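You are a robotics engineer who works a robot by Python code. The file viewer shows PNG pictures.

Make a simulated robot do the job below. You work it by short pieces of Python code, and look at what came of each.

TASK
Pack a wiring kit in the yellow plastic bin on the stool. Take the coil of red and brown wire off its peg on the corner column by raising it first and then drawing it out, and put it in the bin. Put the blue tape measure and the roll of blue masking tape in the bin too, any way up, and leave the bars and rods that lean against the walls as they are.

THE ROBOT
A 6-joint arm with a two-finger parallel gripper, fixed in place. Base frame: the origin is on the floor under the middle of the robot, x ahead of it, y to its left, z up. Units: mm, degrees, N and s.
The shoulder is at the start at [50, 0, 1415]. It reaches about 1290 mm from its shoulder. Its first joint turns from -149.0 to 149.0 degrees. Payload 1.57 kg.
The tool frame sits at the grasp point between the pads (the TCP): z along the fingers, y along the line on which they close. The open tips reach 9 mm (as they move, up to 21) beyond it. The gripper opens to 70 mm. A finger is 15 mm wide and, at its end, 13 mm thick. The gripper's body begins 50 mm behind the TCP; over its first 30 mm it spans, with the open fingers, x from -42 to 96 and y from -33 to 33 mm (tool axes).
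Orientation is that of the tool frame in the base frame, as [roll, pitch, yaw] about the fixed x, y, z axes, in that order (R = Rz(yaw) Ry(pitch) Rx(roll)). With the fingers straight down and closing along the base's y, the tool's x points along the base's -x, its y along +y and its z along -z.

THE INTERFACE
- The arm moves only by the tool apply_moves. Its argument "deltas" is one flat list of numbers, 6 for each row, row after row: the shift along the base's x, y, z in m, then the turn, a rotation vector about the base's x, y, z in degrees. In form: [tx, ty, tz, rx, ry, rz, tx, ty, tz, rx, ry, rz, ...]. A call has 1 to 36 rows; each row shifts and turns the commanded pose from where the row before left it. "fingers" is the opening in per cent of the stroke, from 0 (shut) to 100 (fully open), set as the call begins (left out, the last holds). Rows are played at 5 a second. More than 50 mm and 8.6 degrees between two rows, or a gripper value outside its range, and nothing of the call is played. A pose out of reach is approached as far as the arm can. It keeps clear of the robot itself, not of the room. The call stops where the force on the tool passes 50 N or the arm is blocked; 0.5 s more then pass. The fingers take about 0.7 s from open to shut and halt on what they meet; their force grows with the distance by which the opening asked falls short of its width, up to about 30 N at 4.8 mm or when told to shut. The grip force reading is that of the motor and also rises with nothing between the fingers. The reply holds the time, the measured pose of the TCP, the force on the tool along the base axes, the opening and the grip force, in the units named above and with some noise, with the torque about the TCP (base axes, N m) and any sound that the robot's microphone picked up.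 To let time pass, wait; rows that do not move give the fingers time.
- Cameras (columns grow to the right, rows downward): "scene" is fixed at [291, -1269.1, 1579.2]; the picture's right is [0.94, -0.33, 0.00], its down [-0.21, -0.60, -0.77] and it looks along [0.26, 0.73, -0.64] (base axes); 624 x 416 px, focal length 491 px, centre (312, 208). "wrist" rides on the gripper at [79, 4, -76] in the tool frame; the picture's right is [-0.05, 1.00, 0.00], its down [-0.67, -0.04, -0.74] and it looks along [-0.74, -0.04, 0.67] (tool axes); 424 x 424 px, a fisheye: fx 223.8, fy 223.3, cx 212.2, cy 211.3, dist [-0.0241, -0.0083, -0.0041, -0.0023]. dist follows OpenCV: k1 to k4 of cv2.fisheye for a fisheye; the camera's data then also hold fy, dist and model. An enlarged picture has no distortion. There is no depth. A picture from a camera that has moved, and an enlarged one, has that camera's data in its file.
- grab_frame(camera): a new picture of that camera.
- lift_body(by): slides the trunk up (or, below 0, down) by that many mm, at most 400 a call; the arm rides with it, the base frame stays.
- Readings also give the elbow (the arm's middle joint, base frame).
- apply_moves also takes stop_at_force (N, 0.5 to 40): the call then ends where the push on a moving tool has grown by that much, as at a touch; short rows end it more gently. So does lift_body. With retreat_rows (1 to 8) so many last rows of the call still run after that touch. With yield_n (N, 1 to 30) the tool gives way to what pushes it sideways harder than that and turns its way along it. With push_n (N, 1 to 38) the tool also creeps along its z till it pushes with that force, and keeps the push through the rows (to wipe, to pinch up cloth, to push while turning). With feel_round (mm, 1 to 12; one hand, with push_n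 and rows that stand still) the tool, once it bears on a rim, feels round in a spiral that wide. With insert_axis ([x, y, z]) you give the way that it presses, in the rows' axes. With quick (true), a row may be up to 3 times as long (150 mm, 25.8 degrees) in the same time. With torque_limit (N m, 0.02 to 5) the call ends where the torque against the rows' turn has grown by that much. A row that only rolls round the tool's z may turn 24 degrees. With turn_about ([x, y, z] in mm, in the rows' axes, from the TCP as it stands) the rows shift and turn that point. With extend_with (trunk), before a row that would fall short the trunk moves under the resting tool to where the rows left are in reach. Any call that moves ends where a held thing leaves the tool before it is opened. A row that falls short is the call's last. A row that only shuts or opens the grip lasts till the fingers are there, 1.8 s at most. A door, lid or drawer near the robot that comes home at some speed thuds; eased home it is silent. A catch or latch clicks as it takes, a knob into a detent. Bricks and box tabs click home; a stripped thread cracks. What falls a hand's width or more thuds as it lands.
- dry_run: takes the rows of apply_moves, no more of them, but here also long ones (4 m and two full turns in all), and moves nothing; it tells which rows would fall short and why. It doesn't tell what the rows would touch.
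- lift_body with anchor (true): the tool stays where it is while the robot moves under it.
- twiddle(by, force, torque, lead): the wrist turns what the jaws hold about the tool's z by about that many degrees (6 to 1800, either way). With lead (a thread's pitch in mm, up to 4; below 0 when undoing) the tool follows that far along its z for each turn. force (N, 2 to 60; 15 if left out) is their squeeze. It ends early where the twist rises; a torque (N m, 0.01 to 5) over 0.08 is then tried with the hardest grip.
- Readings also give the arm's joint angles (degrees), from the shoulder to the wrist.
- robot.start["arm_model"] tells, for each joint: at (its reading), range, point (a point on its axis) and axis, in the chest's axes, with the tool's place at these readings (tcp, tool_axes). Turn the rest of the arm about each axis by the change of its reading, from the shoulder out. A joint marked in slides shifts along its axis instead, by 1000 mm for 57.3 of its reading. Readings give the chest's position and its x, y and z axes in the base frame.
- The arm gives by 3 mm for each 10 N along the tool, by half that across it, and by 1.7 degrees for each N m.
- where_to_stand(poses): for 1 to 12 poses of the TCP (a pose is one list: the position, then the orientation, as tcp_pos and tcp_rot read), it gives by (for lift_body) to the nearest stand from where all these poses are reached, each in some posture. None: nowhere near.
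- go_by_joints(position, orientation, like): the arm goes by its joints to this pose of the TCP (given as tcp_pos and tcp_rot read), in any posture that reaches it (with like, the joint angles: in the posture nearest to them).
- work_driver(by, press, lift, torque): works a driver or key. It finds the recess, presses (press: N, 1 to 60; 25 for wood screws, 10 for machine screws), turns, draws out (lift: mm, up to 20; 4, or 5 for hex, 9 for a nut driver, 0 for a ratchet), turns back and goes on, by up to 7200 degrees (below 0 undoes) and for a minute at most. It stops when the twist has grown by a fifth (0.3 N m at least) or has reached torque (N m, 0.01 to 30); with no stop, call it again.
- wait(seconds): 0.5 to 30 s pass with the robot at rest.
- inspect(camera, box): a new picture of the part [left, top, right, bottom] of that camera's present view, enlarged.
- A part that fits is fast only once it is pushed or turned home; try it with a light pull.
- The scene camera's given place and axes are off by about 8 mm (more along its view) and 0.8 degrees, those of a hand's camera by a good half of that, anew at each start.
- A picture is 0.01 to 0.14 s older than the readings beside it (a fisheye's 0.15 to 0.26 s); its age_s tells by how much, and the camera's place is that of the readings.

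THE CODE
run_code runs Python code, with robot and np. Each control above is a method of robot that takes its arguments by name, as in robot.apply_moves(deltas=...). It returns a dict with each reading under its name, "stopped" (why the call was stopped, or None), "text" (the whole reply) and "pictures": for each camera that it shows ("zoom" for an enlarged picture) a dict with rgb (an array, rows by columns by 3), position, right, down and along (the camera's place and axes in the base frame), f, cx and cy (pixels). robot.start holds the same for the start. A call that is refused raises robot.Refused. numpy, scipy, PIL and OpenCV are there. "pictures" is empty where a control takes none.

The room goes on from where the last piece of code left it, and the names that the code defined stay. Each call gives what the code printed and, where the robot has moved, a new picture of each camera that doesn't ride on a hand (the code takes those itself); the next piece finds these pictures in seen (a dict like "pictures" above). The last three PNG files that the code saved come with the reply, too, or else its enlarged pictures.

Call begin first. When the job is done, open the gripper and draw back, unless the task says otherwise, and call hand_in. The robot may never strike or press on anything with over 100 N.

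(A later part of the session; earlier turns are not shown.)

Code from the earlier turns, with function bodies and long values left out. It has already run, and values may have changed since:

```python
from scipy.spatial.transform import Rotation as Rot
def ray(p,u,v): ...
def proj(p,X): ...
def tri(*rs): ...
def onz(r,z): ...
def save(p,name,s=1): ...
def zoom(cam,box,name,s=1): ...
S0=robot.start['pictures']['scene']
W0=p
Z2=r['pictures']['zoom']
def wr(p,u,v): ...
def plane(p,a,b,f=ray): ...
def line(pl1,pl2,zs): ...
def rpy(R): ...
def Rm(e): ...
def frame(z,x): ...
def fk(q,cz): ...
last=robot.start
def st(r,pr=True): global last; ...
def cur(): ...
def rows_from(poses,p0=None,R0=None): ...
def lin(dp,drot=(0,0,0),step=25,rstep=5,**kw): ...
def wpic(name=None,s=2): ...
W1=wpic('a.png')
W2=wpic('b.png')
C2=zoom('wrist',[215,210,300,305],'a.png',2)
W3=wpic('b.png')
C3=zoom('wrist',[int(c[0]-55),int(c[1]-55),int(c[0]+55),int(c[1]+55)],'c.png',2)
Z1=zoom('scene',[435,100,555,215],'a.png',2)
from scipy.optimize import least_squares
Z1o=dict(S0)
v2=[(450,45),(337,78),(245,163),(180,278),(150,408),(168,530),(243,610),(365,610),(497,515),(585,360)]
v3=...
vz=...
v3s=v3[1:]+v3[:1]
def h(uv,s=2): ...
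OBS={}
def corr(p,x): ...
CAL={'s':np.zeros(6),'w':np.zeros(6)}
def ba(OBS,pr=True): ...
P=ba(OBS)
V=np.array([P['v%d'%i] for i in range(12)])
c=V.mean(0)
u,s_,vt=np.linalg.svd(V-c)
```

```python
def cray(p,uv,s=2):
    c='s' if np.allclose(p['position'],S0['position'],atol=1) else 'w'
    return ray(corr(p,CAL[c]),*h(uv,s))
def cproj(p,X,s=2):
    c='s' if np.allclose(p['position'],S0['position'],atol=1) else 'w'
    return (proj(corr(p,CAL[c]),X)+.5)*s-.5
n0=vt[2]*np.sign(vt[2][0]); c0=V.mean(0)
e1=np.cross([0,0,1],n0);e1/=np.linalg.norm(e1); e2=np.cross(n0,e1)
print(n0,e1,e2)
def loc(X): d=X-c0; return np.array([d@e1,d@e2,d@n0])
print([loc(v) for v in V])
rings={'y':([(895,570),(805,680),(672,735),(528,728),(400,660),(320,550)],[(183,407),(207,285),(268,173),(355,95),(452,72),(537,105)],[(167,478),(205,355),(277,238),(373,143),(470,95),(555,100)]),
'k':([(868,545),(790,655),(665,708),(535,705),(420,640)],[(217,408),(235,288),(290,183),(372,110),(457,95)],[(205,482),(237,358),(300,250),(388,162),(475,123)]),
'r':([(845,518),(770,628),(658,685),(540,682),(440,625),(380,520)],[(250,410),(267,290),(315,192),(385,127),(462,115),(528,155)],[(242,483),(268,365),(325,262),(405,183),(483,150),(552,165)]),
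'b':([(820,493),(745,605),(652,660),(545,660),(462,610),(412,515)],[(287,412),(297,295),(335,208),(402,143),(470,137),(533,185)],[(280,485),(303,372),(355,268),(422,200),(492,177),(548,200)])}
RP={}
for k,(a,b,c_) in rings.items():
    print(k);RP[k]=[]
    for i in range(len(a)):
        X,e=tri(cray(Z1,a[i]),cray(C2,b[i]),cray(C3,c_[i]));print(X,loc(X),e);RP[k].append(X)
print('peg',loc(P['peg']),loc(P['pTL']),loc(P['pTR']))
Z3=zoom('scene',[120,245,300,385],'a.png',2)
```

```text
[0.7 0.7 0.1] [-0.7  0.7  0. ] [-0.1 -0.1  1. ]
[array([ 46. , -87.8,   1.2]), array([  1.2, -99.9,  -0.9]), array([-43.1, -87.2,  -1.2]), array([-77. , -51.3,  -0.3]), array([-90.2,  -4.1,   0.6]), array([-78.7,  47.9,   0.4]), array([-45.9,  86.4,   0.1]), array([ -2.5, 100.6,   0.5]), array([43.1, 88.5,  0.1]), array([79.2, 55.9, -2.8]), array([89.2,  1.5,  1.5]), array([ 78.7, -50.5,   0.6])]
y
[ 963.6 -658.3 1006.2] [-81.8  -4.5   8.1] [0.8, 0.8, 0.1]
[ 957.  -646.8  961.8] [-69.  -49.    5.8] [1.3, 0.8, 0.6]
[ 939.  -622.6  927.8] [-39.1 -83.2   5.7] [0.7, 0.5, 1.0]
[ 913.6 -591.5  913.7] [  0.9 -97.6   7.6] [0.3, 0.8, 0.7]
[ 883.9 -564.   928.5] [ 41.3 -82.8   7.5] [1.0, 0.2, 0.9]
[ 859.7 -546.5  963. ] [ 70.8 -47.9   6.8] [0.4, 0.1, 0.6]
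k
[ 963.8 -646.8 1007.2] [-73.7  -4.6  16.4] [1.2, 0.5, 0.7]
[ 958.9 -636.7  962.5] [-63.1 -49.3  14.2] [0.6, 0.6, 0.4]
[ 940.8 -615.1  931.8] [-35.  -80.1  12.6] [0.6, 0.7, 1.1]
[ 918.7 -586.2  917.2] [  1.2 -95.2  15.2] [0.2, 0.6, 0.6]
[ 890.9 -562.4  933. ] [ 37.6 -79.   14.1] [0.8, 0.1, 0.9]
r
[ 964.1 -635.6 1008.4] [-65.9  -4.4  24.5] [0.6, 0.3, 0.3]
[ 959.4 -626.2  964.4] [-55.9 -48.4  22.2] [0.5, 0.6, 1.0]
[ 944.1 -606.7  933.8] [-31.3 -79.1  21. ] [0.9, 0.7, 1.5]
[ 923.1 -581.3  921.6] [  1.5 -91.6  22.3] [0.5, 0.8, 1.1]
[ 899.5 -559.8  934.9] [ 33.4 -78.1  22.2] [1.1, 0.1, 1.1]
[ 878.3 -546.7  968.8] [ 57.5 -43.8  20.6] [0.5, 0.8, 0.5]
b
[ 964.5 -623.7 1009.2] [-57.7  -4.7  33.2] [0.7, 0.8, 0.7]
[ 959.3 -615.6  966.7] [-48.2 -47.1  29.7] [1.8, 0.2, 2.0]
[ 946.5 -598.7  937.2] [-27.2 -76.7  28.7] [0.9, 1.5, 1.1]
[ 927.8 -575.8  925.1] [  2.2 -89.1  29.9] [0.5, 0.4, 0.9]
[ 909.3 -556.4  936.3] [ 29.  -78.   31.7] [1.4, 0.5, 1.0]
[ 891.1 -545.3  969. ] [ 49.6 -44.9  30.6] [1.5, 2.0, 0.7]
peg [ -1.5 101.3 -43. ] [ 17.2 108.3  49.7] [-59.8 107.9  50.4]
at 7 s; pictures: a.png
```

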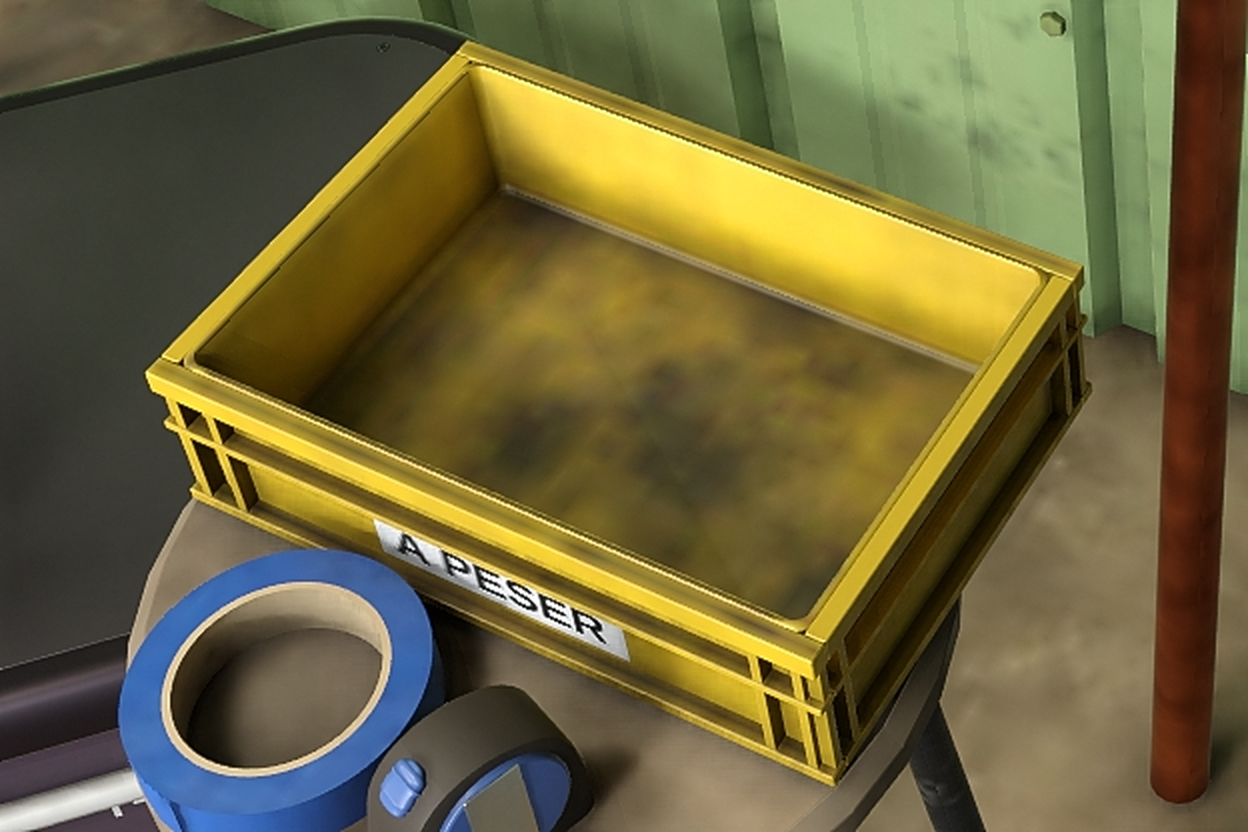

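```python
out=[onz(cray(Z3,uv),711) for uv in [(146,372),(468,41),(1083,267),(812,662)]]
inn=[onz(cray(Z3,uv),711) for uv in [(190,360),(470,63),(1043,272),(807,625)]]
for A in (out,inn):
    print(np.array(A),[round(np.linalg.norm(A[i]-A[(i+1)%4]),1) for i in range(4)],np.mean(A,0))
def atxy(r,xy):
    o,d=r;t=((np.array(xy[:2])-o[:2])@d[:2])/(d[:2]@d[:2]);return o+t*d
print('bottom FR',atxy(cray(Z3,(835,785)),out[3]),'FL',atxy(cray(Z3,(190,495)),out[0]),'floor BL',atxy(cray(Z3,(503,190)),inn[1]))
for z in (660,670):
  a=[onz(cray(Z3,uv),z) for uv in [(120,710),(433,650),(170,700),(382,655)]];print(z,np.linalg.norm(a[0]-a[1]),np.linalg.norm(a[2]-a[3]),np.mean(a,0))
# bars: tops seen in W1, W2, W3
for n,o in {'chanA_tl':[(W1,(283,583)),(W2,(347,566)),(W3,(279,513))],'chanA_tr':[(W1,(305,590)),(W2,(383,576)),(W3,(311,519))],
 'chanB_tl':[(W1,(136,522)),(W3,(80,406))],'chanB_tr':[(W1,(160,535)),(W3,(108,427))],
 'chanC_tr':[(W1,(97,503)),(W2,(143,480)),(W3,(35,381))],
 'chanA_bot':[(W1,(425,193)),(W2,(470,175)),(W3,(447,124))],'chanB_bot':[(W1,(337,158)),(W2,(378,136)),(W3,(352,88))],
 'chanC_bot':[(W1,(320,148)),(W2,(363,123)),(W3,(336,76))],'rodtop':[(W1,(63,668)),(W2,(97,686))]}.items():
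    X,e=tri(*[cray(p,uv) for p,uv in o]);print(n,X,e,'a,b',round((X[0]+X[1])/2**.5),round((X[0]-X[1])/2**.5))
for n,X in [('coil',c0),('peg',P['peg']),('pTR',P['pTR']),('shoulder',[50,0,0])]:print(n,round((X[0]+X[1])/2**.5),round((X[0]-X[1])/2**.5))
```

```text
[[ 131.  -449.   711. ]
 [ 271.7 -308.3  711. ]
 [ 481.9 -519.1  711. ]
 [ 340.9 -659.4  711. ]] [np.float64(198.9), np.float64(297.7), np.float64(198.9), np.float64(297.2)] [ 306.4 -484.   711. ]
[[ 147.2 -448.6  711. ]
 [ 270.6 -322.1  711. ]
 [ 466.4 -516.3  711. ]
 [ 342.6 -644.2  711. ]] [np.float64(176.7), np.float64(275.7), np.float64(177.9), np.float64(276.4)] [ 306.7 -482.8  711. ]
bottom FR [ 341.7 -659.5  634.9] FL [ 130.4 -449.1  636.4] floor BL [ 271.6 -322.1  632.4]
660 110.68859978143622 75.00022157420814 [ 158.7 -565.   660. ]
670 109.48659222248605 74.18576702845417 [ 160.1 -572.6  670. ]
chanA_tl [1037.8 -831.  1042.9] [6.1, 5.0, 3.4] a,b 146 1321
chanA_tr [ 991.4 -771.  1074.8] [1.8, 1.3, 2.0] a,b 156 1246
chanB_tl [ 800.8 -966.6 1073.4] [0.8, 0.8] a,b -117 1250
chanB_tr [ 828.4 -940.4 1076.5] [0.4, 0.4] a,b -79 1251
chanC_tr [  762.8 -1017.8  1070.9] [0.9, 0.4, 0.7] a,b -180 1259
chanA_bot [ 801.6 -575.5   12.5] [3.4, 2.1, 1.9] a,b 160 974
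chanB_bot [ 671.5 -831.5  -34.3] [1.0, 2.3, 1.4] a,b -113 1063
chanC_bot [ 622.1 -866.9    1.1] [1.9, 1.3, 2.1] a,b -173 1053
rodtop [  804.1 -1042.6  1310.7] [1.1, 1.1] a,b -169 1306
coil 208 1065
peg 153 1066
pTR 244 1125
shoulder 35 35
at 7 s; pictures: none, as the robot has not moved
```

```python
ea=np.array([1,1,0])/2**.5; eb=np.array([1,-1,0])/2**.5; ez=np.array([0,0,1.])
def ab(X): return np.array([X@ea,X@eb,X[2]])
def xyz(a,b,z): return a*ea+b*eb+z*ez
def qfull(v): return [v[0],0,v[1],v[1],v[2],v[3],v[4]]
def qred(q): return np.array([q[0],q[2],q[4],q[5],q[6]],float)
def ik(pos,R,v0=None):
    if v0 is None: v0=qred(last['joint angles'])
    def res(x):
        p,Q=fk(qfull(x[:5]),x[5]);return np.r_[p-pos,200*Rot.from_matrix(Q@R.T).as_rotvec()]
    s=least_squares(res,np.r_[v0,pos[2]-186*R[2,2]]);return s.x[:5],s.x[5],np.linalg.norm(s.fun)
def jpath(v1,step=25,rstep=5):
    v0=qred(last['joint angles']);cz=last['chest position'][2]
    for n in range(1,200):
        ps=[fk(qfull(v0+(v1-v0)*i/n),cz) for i in range(n+1)]
        rows=np.array(rows_from(ps[1:],*ps[0])).reshape(-1,6)
        if np.linalg.norm(rows[:,:3],axis=1).max()*1000<=step and np.linalg.norm(rows[:,3:],axis=1).max()<=rstep: break
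    return rows
def jmove(v1,step=25,rstep=5,**kw):
    rows=jpath(np.array(v1,float),step,rstep)
    for i in range(0,len(rows),36):
        r=st(robot.apply_moves(deltas=rows[i:i+36].ravel().tolist(),**kw))
        if r['stopped']: break
    return r
B0=P['v1'];B4=RP['b'][3]
band=np.array([B0,RP['y'][3],RP['k'][3],RP['r'][3],B4]);print(np.array([ab(b) for b in band]))
zt=np.linalg.svd(band-band.mean(0))[2][0];zt*=np.sign(zt[2]);print(ab(zt).round(3).tolist())
el=np.arcsin(zt[2]);zt=ea*np.cos(el)+ez*np.sin(el)
RG=frame(zt,-eb);G=band.mean(0)
print(ik(G,RG,[43,15,110,-90,0]))
PRE=xyz(40,860,918)
vp,czp,e=ik(PRE,RG,[50,10,110,-90,0]);print(vp,czp,e)
vm=np.array([vp[0],vp[1],0,-90,vp[4]])
jmove(vm)
rows=jpath(vp);print(len(rows),robot.dry_run(deltas=rows.ravel().tolist())['text'])
```

```text
[[ 219.7 1063.9  910.4]
 [ 227.8 1064.2  913.7]
 [ 235.1 1064.1  917.2]
 [ 241.7 1063.8  921.6]
 [ 248.9 1063.2  925.1]]
[0.89, -0.022, 0.456]
(array([ 43.1,  15.7, 117.1, -88.3,  -0.9]), np.float64(832.8331857827941), np.float64(3.921199251233014e-10))
[ 56.1  10.3 117.6 -99.8   5.1] 833.1888005775173 5.179759500123048e-13
pos [519.0, -697.3, 1229.0] rot [179.9, 0.2, 119.0] F [-0.3, -0.4, 0.3] M [-0.02, 0.01, -0.01] w 69.6 g 0.1 q [56.0, 0.0, 10.3, 10.3, 0.0, -89.8, 5.0] cz 1415.5 stop None
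24 every row is in reach
at 11 s; pictures: scene
```

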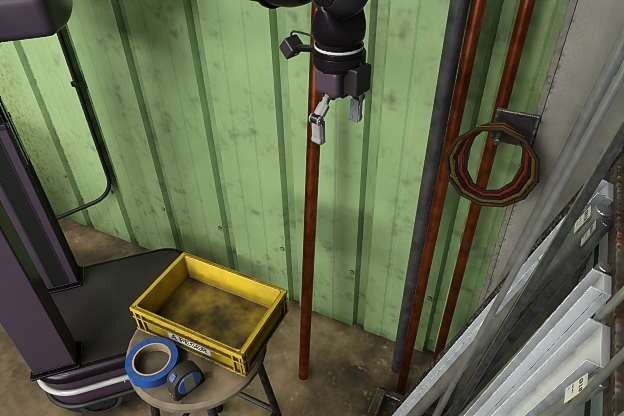

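```python
jmove(vp,step=30,rstep=6)
st(robot.lift_body(by=-380))
W4=wpic('a.png')
```

```text
pos [635.7, -579.8, 1500.6] rot [62.9, 0.0, 135.1] F [-0.4, -0.1, -0.1] M [0.04, -0.04, -0.02] w 69.6 g 0.1 q [56.0, 0.0, 10.3, 10.3, 117.7, -99.9, 5.3] cz 1415.5 stop None
pos [636.9, -580.2, 1119.8] rot [62.8, -0.1, 135.1] F [0.4, -0.1, 1.3] M [-0.01, -0.03, 0.0] w 69.6 g 0.1 q [56.0, 0.0, 10.3, 10.3, 117.7, -99.8, 5.3] cz 1034.9 stop None
at 21 s; pictures: scene, a.png
```

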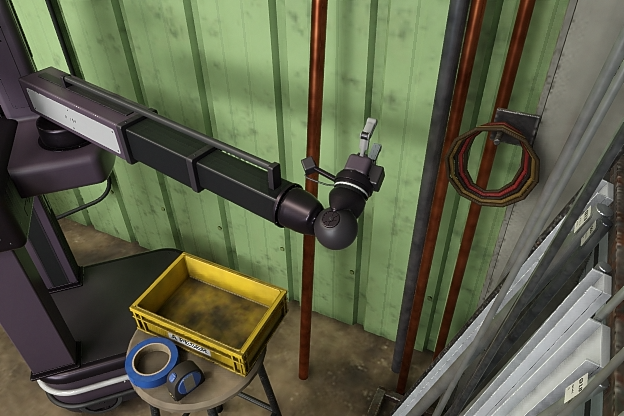

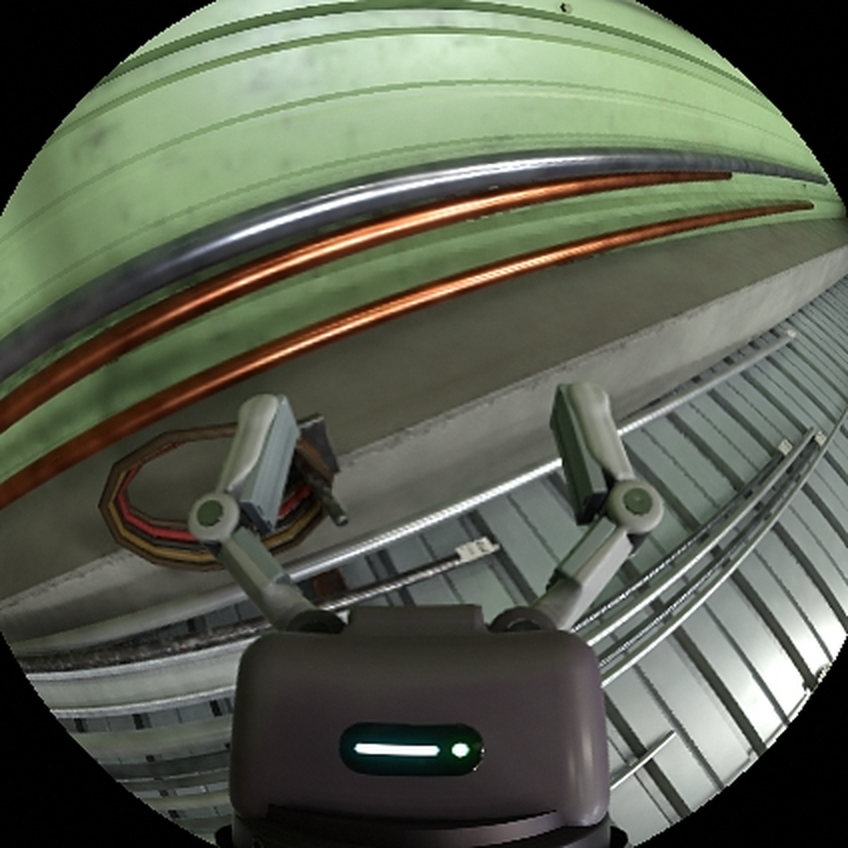

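```python
st(robot.lift_body(by=-100))
W5=wpic('a.png')
st(robot.lift_body(by=833-last['chest position'][2]))
W6=wpic('b.png')
for W in (W4,W5,W6): print([cproj(W,X) for X in (P['peg'],B0,B4)])
```

```text
pos [637.8, -580.0, 1020.5] rot [62.7, -0.2, 135.3] F [0.3, -0.2, 0.6] M [-0.01, 0.01, -0.01] w 69.6 g 0.0 q [56.0, 0.0, 10.3, 10.3, 117.7, -99.8, 5.3] cz 934.0 stop None
pos [636.3, -579.2, 919.6] rot [62.7, -0.2, 135.3] F [0.2, 0.4, -1.2] M [0.01, 0.01, -0.02] w 69.6 g 0.0 q [56.0, 0.0, 10.3, 10.3, 117.7, -99.8, 5.3] cz 834.4 stop None
[array([356.6, 510. ]), array([130.3, 531.5]), array([140.4, 499.9])]
[array([472.3, 457.7]), array([225.3, 490.5]), array([234.1, 459. ])]
[array([568.7, 411. ]), array([332.1, 445. ]), array([336.5, 415.6])]
at 25 s; pictures: scene, a.png, b.png
```

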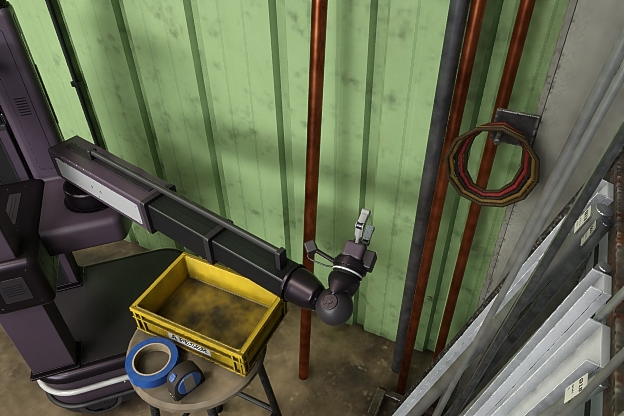

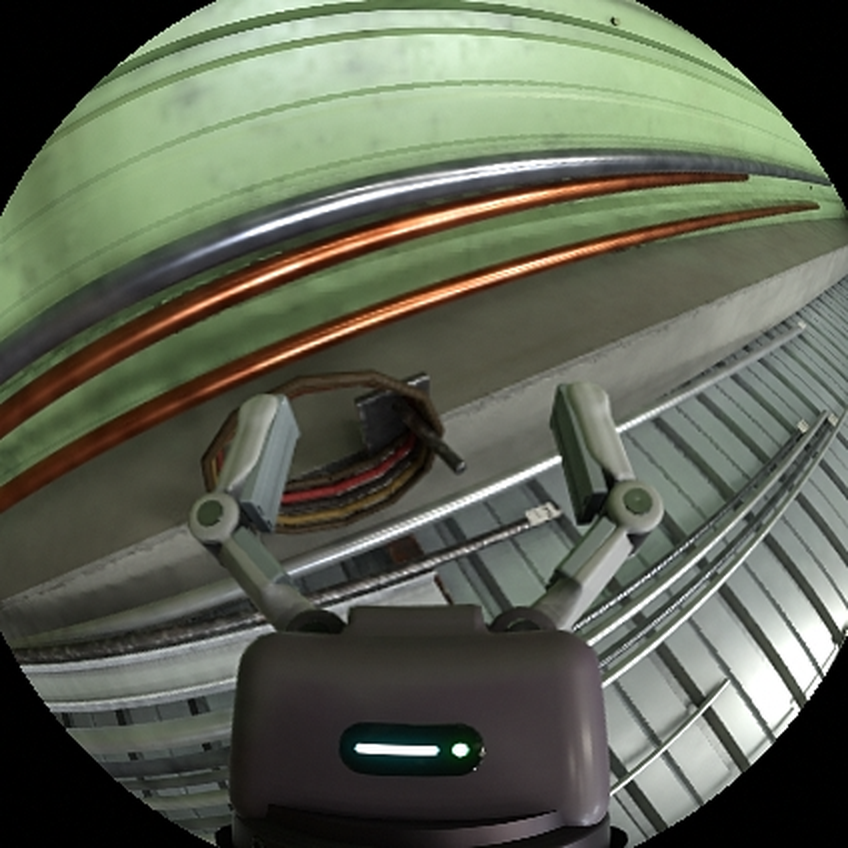

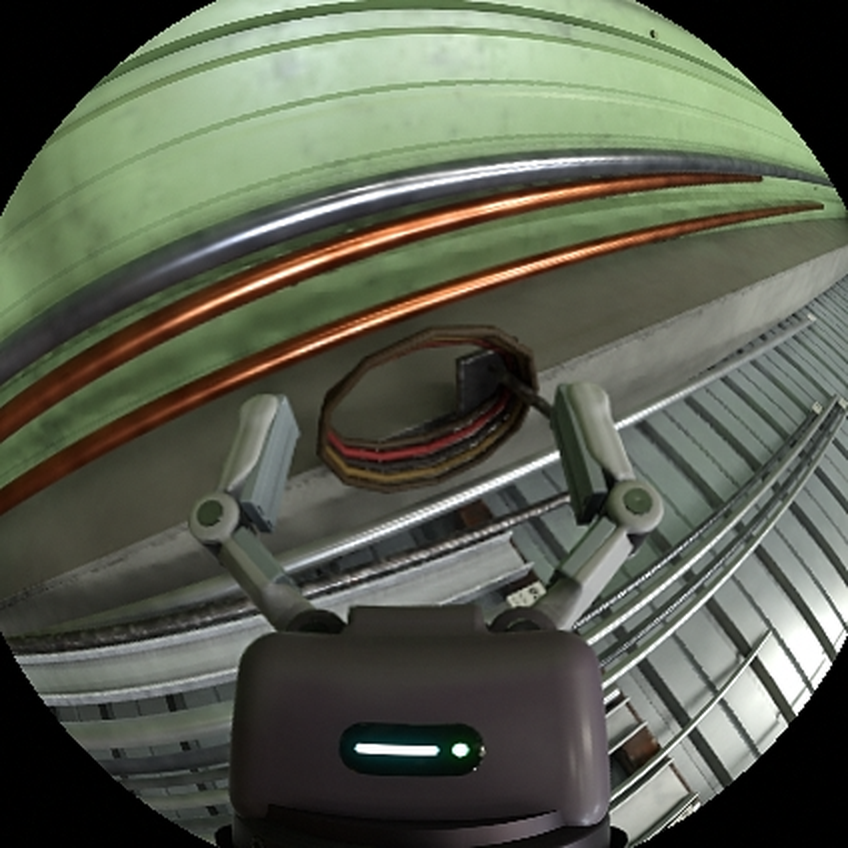

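```python
C6=zoom('wrist',[150,150,290,260],'a.png',2)
def goto(pos,R=None,step=25,rstep=5,**kw):
    p0,R0=cur()
    if R is None:R=R0
    cz=last['chest position'][2]
    rv=Rot.from_matrix(R@R0.T).as_rotvec(degrees=True)
    d=np.array(pos,float)-p0
    n=int(max(1,np.ceil(np.linalg.norm(d[:2])/step),np.ceil(np.linalg.norm(rv)/rstep)))
    ps=[]
    for i in range(1,n+1):
        Ri=Rot.from_rotvec(np.radians(rv)*i/n).as_matrix()@R0
        pi=p0+d*i/n; pi[2]=p0[2]+186*(Ri[2,2]-R0[2,2]); ps.append((pi,Ri))
    rows=np.array(rows_from(ps,p0,R0)).reshape(-1,6)
    for i in range(0,len(rows),36):
        r=st(robot.apply_moves(deltas=rows[i:i+36].ravel().tolist(),**kw))
        if r['stopped']: break
    print('ab',ab(cur()[0]))
    return r
goto(xyz(110,1000,0),RG,step=15)
goto(xyz(135,1064,0),RG,step=10,stop_at_force=8)
W7=wpic('b.png')
print([cproj(W7,X) for X in (P['peg'],B0,B4)])
```

```text
pos [787.6, -631.0, 918.4] rot [62.9, -0.1, 134.9] F [0.1, -0.6, 0.2] M [0.02, 0.01, 0.01] w 69.6 g 0.0 q [50.4, 0.0, 14.1, 14.1, 117.2, -94.6, 2.4] cz 834.4 stop None
ab [ 110.7 1003.1  918.4]
pos [847.3, -656.4, 918.5] rot [62.9, -0.1, 134.8] F [-0.4, 0.0, 0.6] M [-0.04, 0.0, -0.07] w 69.6 g 0.0 q [48.7, 0.0, 15.7, 15.7, 117.1, -93.0, 1.6] cz 834.4 stop None
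ab [ 135.  1063.3  918.5]
[array([737.4, 255.7]), array([301.9, 274.2]), array([317.6, 237. ])]
at 31 s; pictures: scene, a.png, b.png
```

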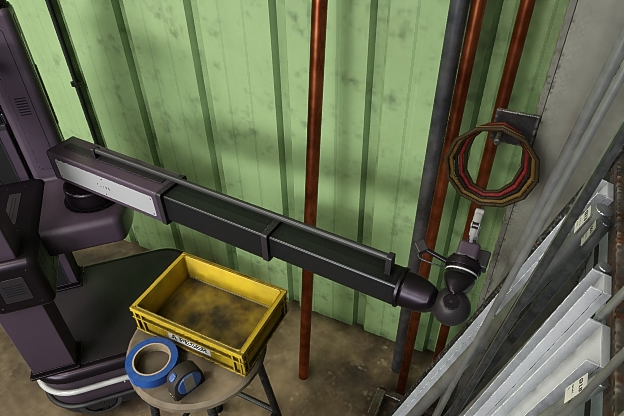

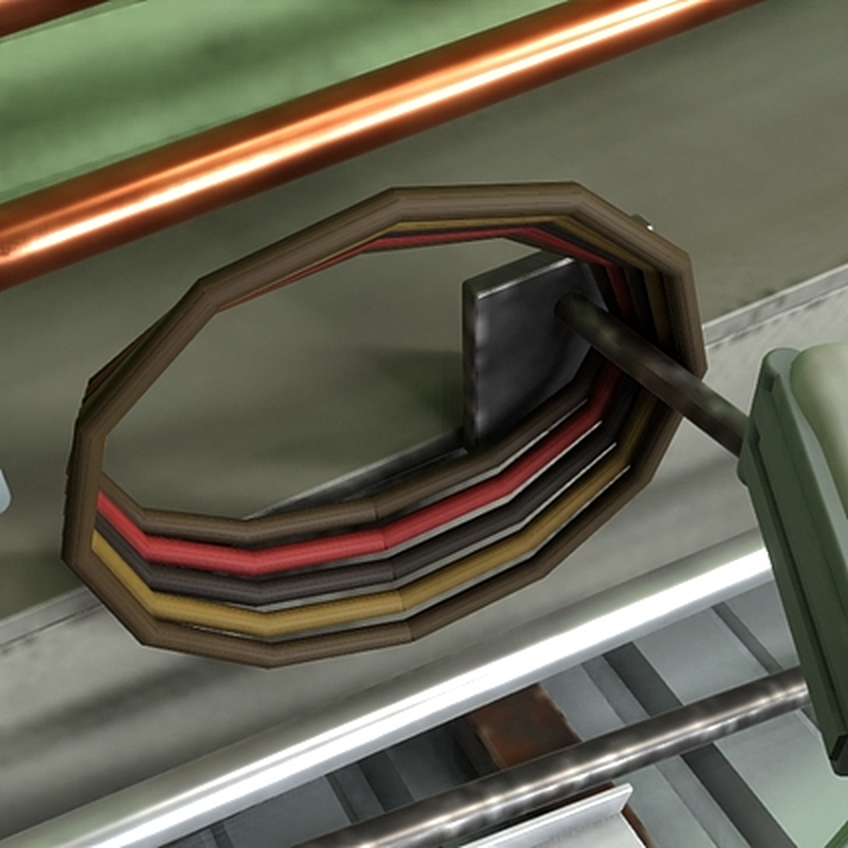

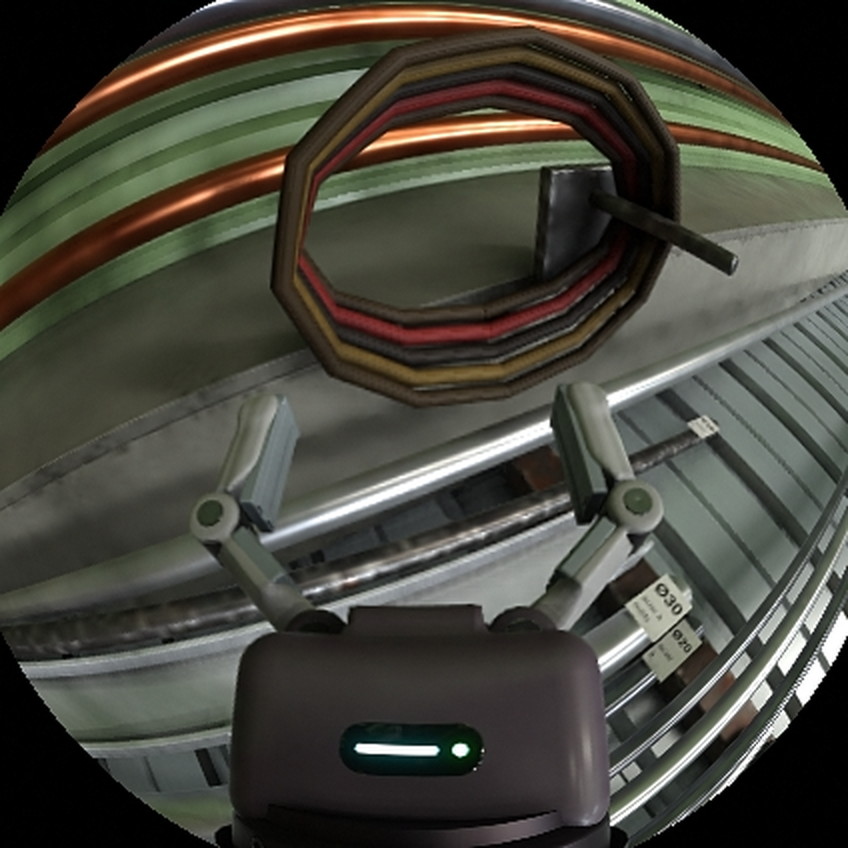

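```python
c6={4:(410,632),3:(272,653),2:(150,635),1:(78,555),0:(90,437),11:(207,293),10:(397,203),9:(572,198),8:(678,260),7:(693,375),6:(645,478),5:(540,568)}
w7={4:(502,390),3:(418,398),2:(335,368),1:(283,285),0:(297,160),11:(395,55),10:(530,38),9:(628,78),8:(672,150),7:(672,225),6:(640,297),5:(580,353)}
for i in range(12): OBS['v%d'%i]+= [('w',C6,h(c6[i])),('w',W7,h(w7[i]))]
OBS['peg']+=[('w',W4,h((343,520))),('w',W5,h((462,468))),('w',W7,h((734,265)))]
OBS['pegbase']=[('w',C6,h((566,308))),('w',W7,h((597,200)))]
for k,(a,b,c_) in rings.items():
    for i in range(len(a)): OBS[k+str(i)]=[('s',Z1,h(a[i])),('w',C2,h(b[i])),('w',C3,h(c_[i]))]
OBS['b0']+=[('w',C6,h((377,511)))];OBS['b1']+=[('w',C6,h((247,530)))]
OBS['r0']+=[('w',C6,h((385,541)))];OBS['r1']+=[('w',C6,h((252,561)))]
P=ba(OBS,pr=False);print(CAL)
for k in P:
    if k[0] in 'vpb' or k[1]=='3':print(k,ab(P[k]),tri(*[ray(corr(p,CAL[c]),*uv) for c,p,uv in OBS[k]])[1])
C7=zoom('wrist',[115,70,215,200],'a.png',2)
```

```text
{'s': array([-1.1,  3.9, -1. ,  0.5, -0.8,  0.5]), 'w': array([-1.6, -3.9,  2.6,  0.2,  0.1,  0.5])}
v0 [ 218.  1015.   917.6] [1.0, 1.1, 0.6, 1.7, 1.1]
v1 [ 218.9 1060.   903.5] [0.3, 0.7, 1.6, 0.6, 0.6]
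v2 [ 216.8 1105.3  915. ] [0.7, 1.4, 1.0, 0.3, 0.4]
v3 [ 213.3 1139.3  950.8] [0.4, 0.8, 0.5, 0.7, 0.5]
v4 [ 206.6 1152.2  999. ] [1.4, 1.8, 0.4, 1.2, 1.2]
v5 [ 201.2 1142.5 1049.5] [0.6, 0.5, 0.2, 0.8, 1.0]
v6 [ 196.7 1110.5 1087.5] [1.6, 0.2, 0.4, 1.4, 0.8]
v7 [ 196.6 1067.4 1101.5] [1.5, 0.8, 0.7, 2.6, 1.4]
v8 [ 198.3 1020.5 1090.2] [1.0, 1.0, 0.5, 0.7, 0.3]
v9 [ 202.4  985.8 1054.4] [1.8, 0.8, 1.9, 1.3, 0.6]
v10 [ 209.1  972.9 1005.6] [0.5, 0.5, 0.6, 1.1]
v11 [214.  982.4 954.3] [1.8, 0.9, 0.3, 1.0]
peg [ 152.5 1065.1 1097.3] [0.6, 0.7, 1.4, 2.7, 0.6, 1.8]
pTL [ 243.7 1047.  1116.8] [0.3, 0.3, 0.3]
pTR [ 243.4 1124.2 1116. ] [0.5, 0.6, 0.7]
bFL [-227.3  404.6  707.2] [0.1, 0.1]
bBL [-27.3 403.8 705.4] [0.5, 3.3, 3.3]
bBR [-27.7 702.9 704.7] [1.7, 1.6, 1.4, 1.8]
bFR [-223.2  702.5  704.5] [2.2, 3.5, 1.8]
pegbase [ 239.8 1065.3 1081.9] [1.0, 1.0]
y3 [ 228.2 1061.5  905.3] [0.4, 0.8, 0.5]
k3 [ 235.3 1061.4  908.9] [0.6, 0.7, 0.3]
r3 [ 242.4 1061.4  913.2] [0.3, 0.9, 0.7]
b0 [ 237.2 1119.5 1004.3] [1.3, 1.8, 0.6, 1.4]
b1 [ 243.5 1111.3  959.2] [1.5, 0.4, 1.6, 1.1]
b2 [ 246.  1089.8  929.2] [0.4, 1.3, 1.2]
b3 [ 249.3 1060.6  917. ] [0.2, 0.5, 0.5]
b4 [ 249.8 1033.7  929.1] [1.0, 0.5, 0.6]
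b5 [ 242.7 1012.4  963.7] [1.2, 2.0, 0.9]
at 31 s; pictures: a.png
```

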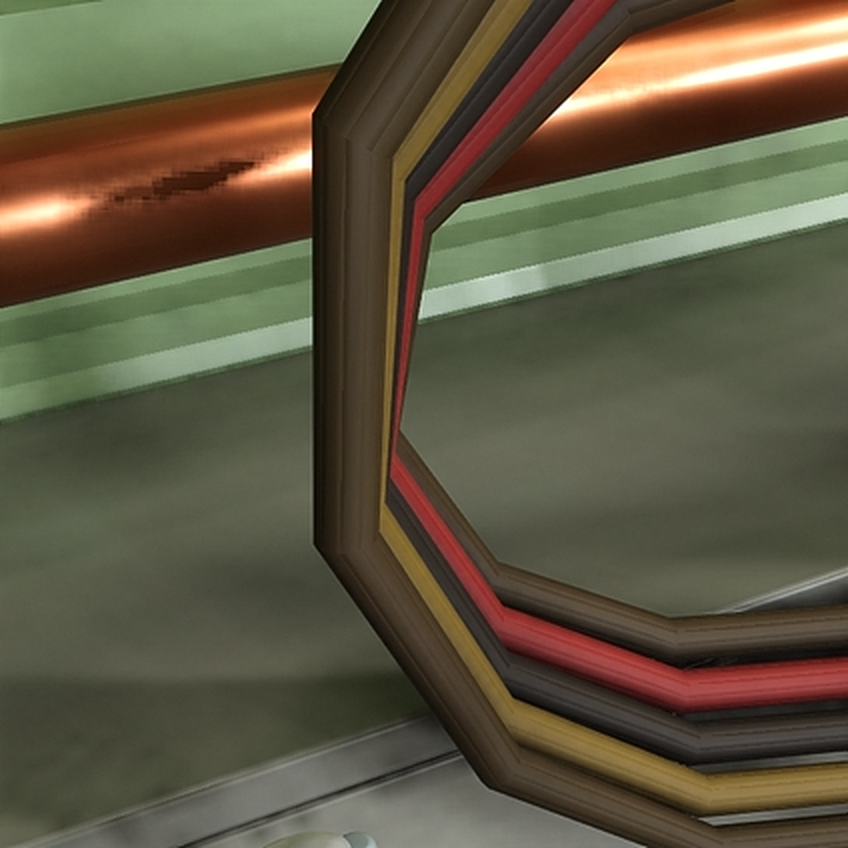

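```python
p,R=cur()
print([cproj(W7,p+R@np.array(t)) for t in [(7.5,-34.8,9),(7.5,34.8,9),(7.5,-34.8,-28),(7.5,34.8,-28),(0,0,0)]])
st(robot.lift_body(by=909.5-cur()[0][2]))
goto(xyz(200,1061,0),RG,step=10,stop_at_force=4)
W8=wpic('a.png')
print([cproj(W8,P[k]) for k in ('v1','b3')])
```

```text
[array([285.6, 384.2]), array([563. , 371.2]), array([251.9, 510.1]), array([601. , 497.7]), array([424.7, 424.4])]
pos [846.5, -657.0, 909.2] rot [62.8, -0.2, 134.6] F [-0.2, -0.7, 0.4] M [0.02, 0.0, 0.01] w 69.6 g 0.0 q [48.7, 0.0, 15.7, 15.7, 117.2, -93.0, 1.6] cz 824.9 stop None
pos [892.2, -607.0, 909.5] rot [62.8, 0.3, 135.0] F [0.1, 0.5, -0.1] M [0.01, -0.02, 0.0] w 69.6 g 0.1 q [45.0, 0.0, 15.6, 15.6, 117.2, -90.1, -0.3] cz 825.3 stop None
ab [ 201.7 1060.1  909.5]
[array([378.9, 390.9]), array([380.8, 321.7])]
at 36 s; pictures: scene, a.png
```

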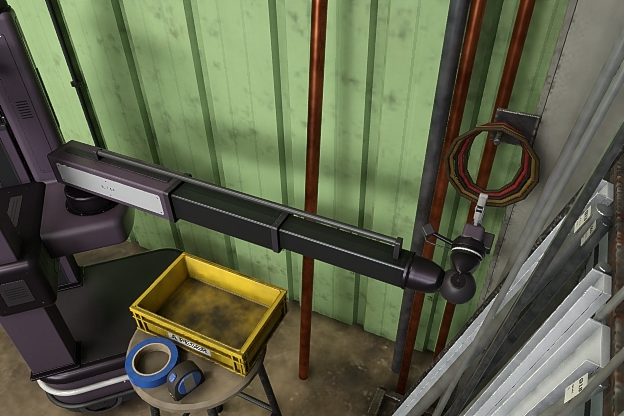

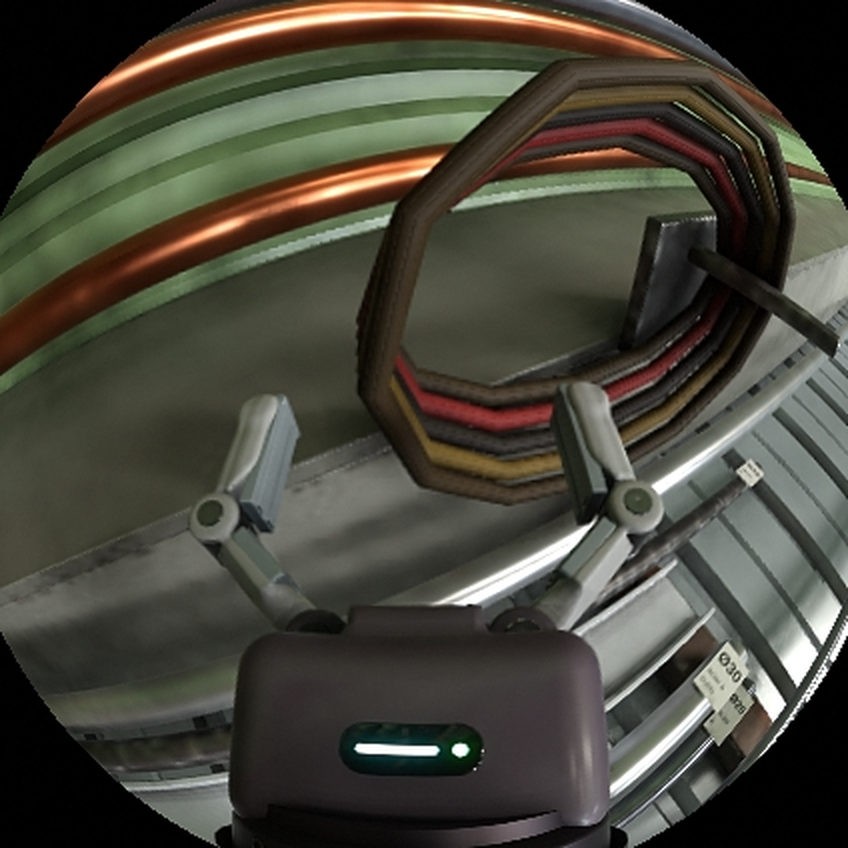

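```python
goto(xyz(233.5,1061,0),RG,step=8,stop_at_force=4)
st(robot.apply_moves(deltas=[0]*6*3,fingers=35))
W9=wpic('a.png')
print([cproj(W9,P[k]) for k in ('v1','b3')])
C9=zoom('wrist',[150,140,280,290],'b.png',2)
Z9=zoom('scene',[435,100,555,260],'c.png',2)
```

```text
pos [917.2, -587.1, 910.1] rot [62.8, 0.2, 135.2] F [-1.0, 0.8, -0.7] M [0.01, 0.0, 0.0] w 69.6 g 0.0 q [43.2, 0.0, 15.7, 15.7, 117.2, -88.6, -1.1] cz 825.3 stop None
ab [ 233.4 1063.7  910.1]
pos [917.0, -587.0, 909.7] rot [63.0, -0.2, 135.4] F [0.7, 0.8, -0.3] M [-0.01, 0.04, 0.03] w 24.4 g 0.1 q [43.2, 0.0, 15.7, 15.7, 117.0, -88.7, -0.6] cz 825.3 stop None
[array([439.1, 474.7]), array([429.1, 374.4])]
at 39 s; pictures: scene, a.png, b.png, c.png
```

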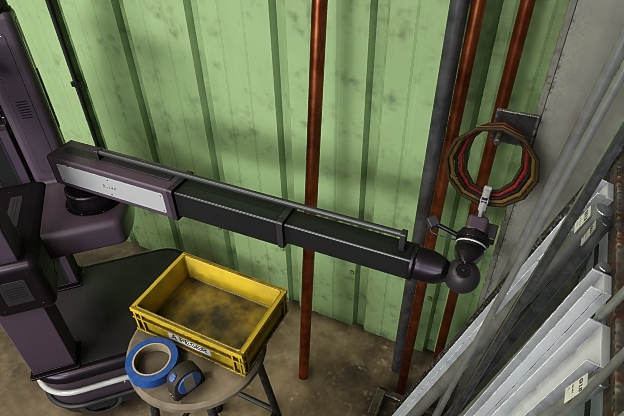

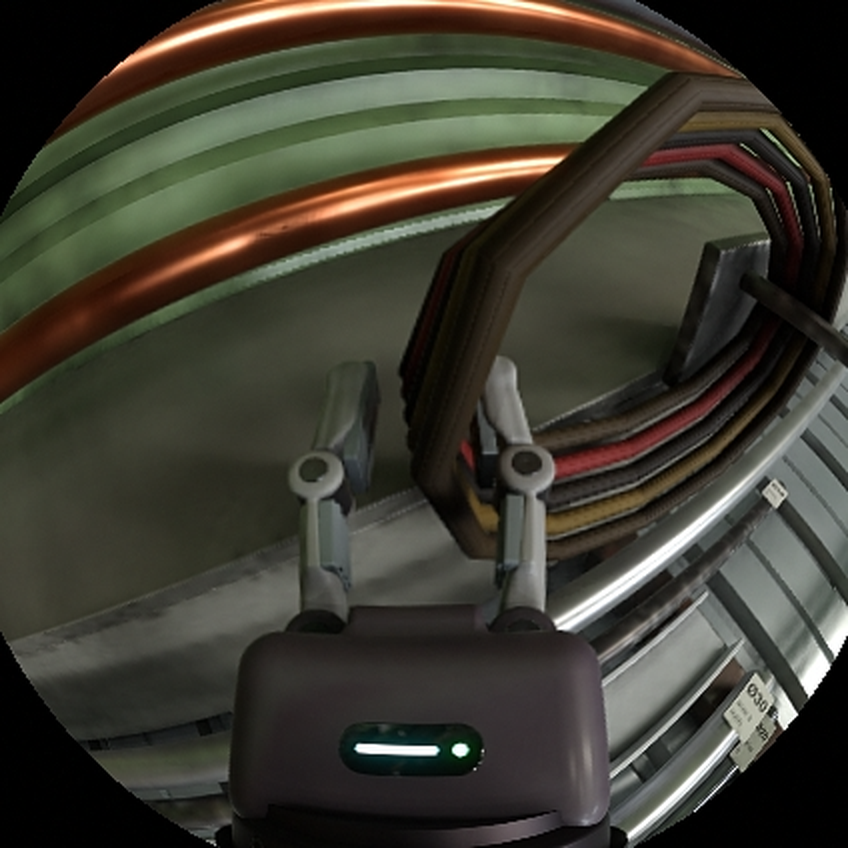

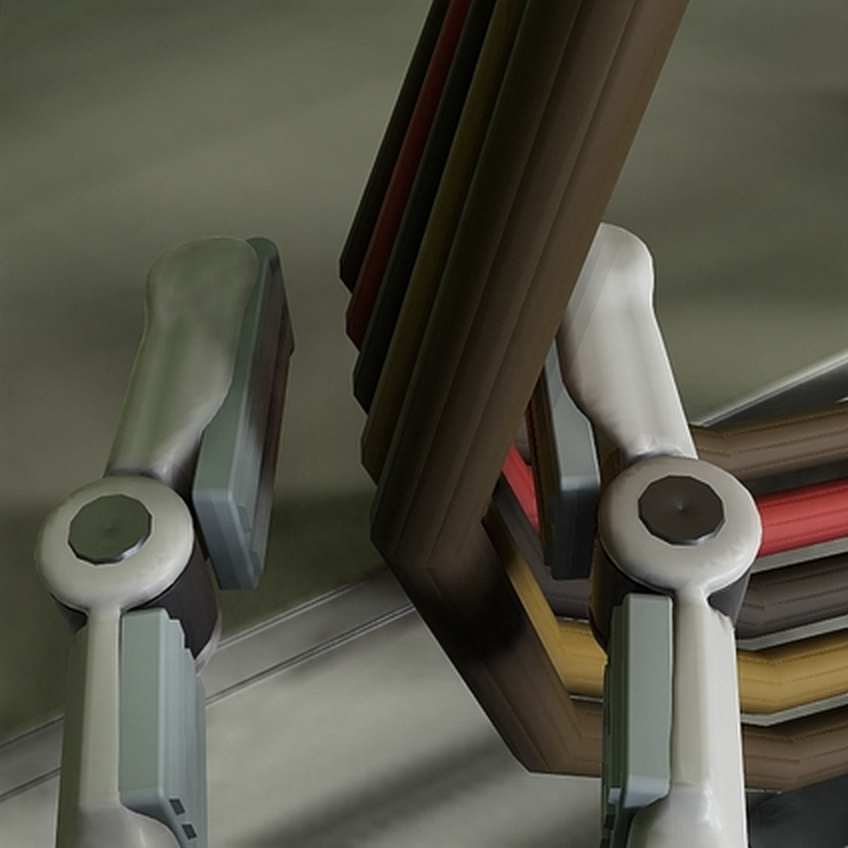

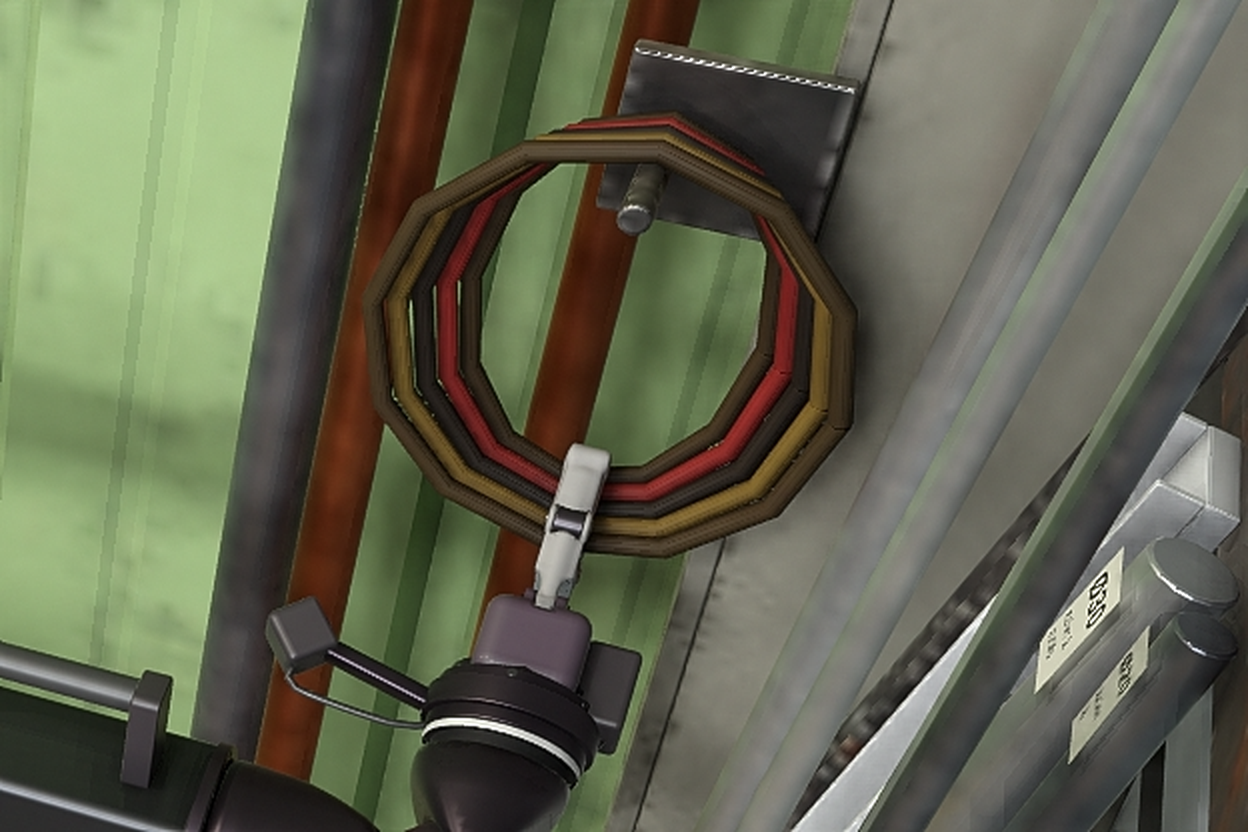

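```python
goto(xyz(230.5,1061,0),RG,step=8)
st(robot.apply_moves(deltas=[0]*6*4,fingers=0))
r0=st(robot.wait(seconds=1.5))
W10=wpic('a.png')
C10=zoom('wrist',[150,140,280,290],'b.png',2)
```

```text
pos [910.8, -586.4, 909.4] rot [62.8, 0.3, 134.8] F [0.0, 0.2, 0.0] M [0.0, -0.02, 0.01] w 24.4 g 0.1 q [43.4, 0.0, 15.6, 15.6, 117.2, -88.6, -1.1] cz 825.3 stop None
ab [ 229.4 1058.7  909.4]
pos [911.0, -585.7, 908.9] rot [63.7, 1.1, 134.8] F [-1.0, 0.4, 16.5] M [-0.71, 0.24, -0.05] w 14.4 g 30.1 q [43.4, 0.0, 15.6, 15.6, 116.3, -88.8, -1.6] cz 824.8 stop None
pos [911.2, -585.7, 909.0] rot [63.7, 1.1, 134.8] F [-1.3, 0.6, 15.9] M [-0.73, 0.31, -0.05] w 14.4 g 29.3 q [43.4, 0.0, 15.6, 15.6, 116.4, -88.8, -1.6] cz 824.7 stop None
at 43 s; pictures: scene, a.png, b.png
```

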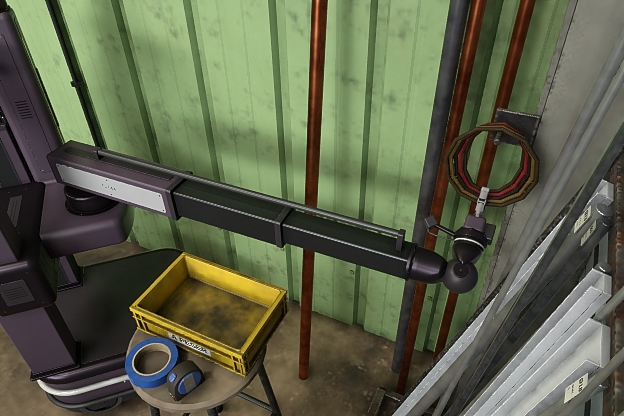

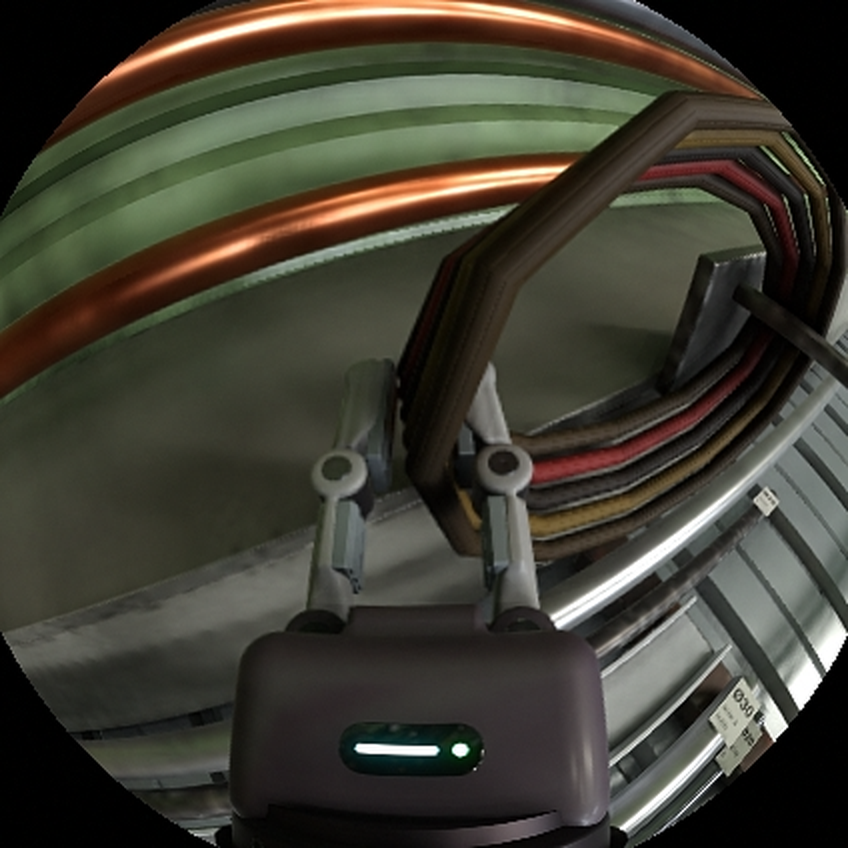

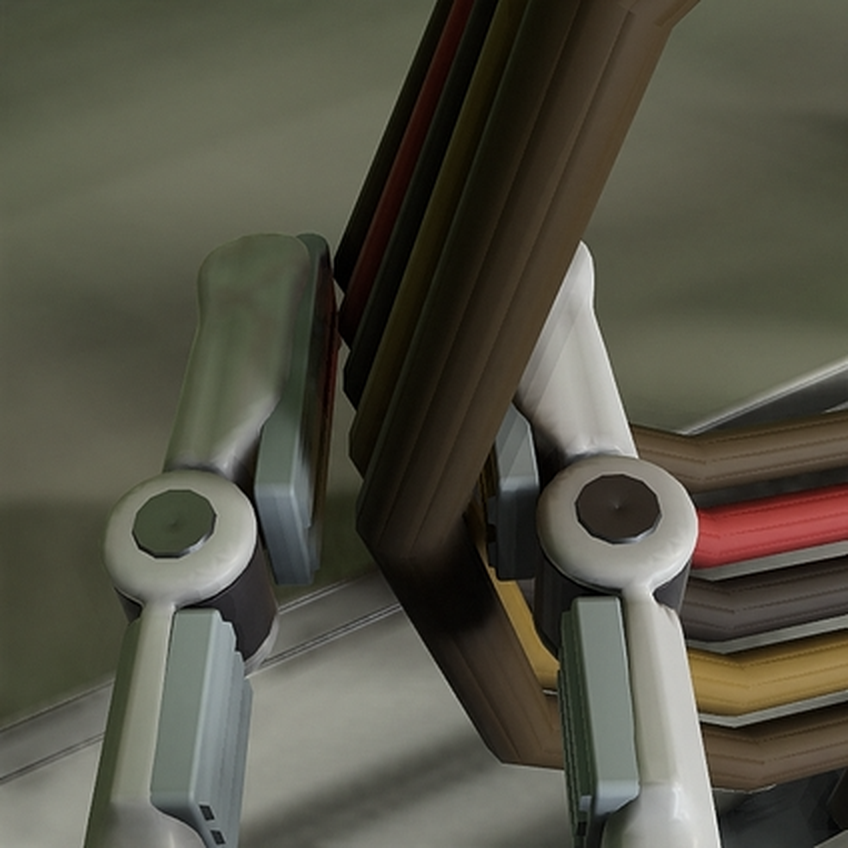

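```python
st(robot.lift_body(by=3))
st(robot.wait(seconds=1))
st(robot.lift_body(by=3))
st(robot.wait(seconds=1))
W11=wpic('a.png')
C11=zoom('wrist',[150,140,280,290],'b.png',2)
Z11=zoom('scene',[435,100,555,260],'c.png',2)
```

```text
pos [910.9, -586.3, 909.7] rot [63.7, 0.8, 134.8] F [0.3, 2.9, 3.3] M [-0.6, 0.24, -0.07] w 14.4 g 30.2 q [43.4, 0.0, 15.6, 15.6, 116.3, -88.7, -1.6] cz 826.6 stop None
pos [910.9, -586.2, 909.8] rot [63.8, 0.8, 134.8] F [0.2, 2.7, 3.3] M [-0.59, 0.22, -0.06] w 14.4 g 29.8 q [43.4, 0.0, 15.6, 15.6, 116.2, -88.7, -1.6] cz 826.7 stop None
pos [912.6, -586.4, 914.1] rot [63.4, 0.7, 134.8] F [0.2, 1.0, -2.8] M [-0.29, -0.04, -0.07] w 12.7 g 29.7 q [43.4, 0.0, 15.6, 15.6, 116.6, -88.7, -1.5] cz 830.7 stop None
pos [912.1, -587.7, 914.9] rot [63.3, 0.7, 134.7] F [-0.9, 1.3, -0.7] M [-0.36, 0.02, -0.06] w 12.7 g 30.2 q [43.4, 0.0, 15.6, 15.6, 116.8, -88.7, -1.5] cz 830.8 stop None
at 47 s; pictures: scene, a.png, b.png, c.png
```

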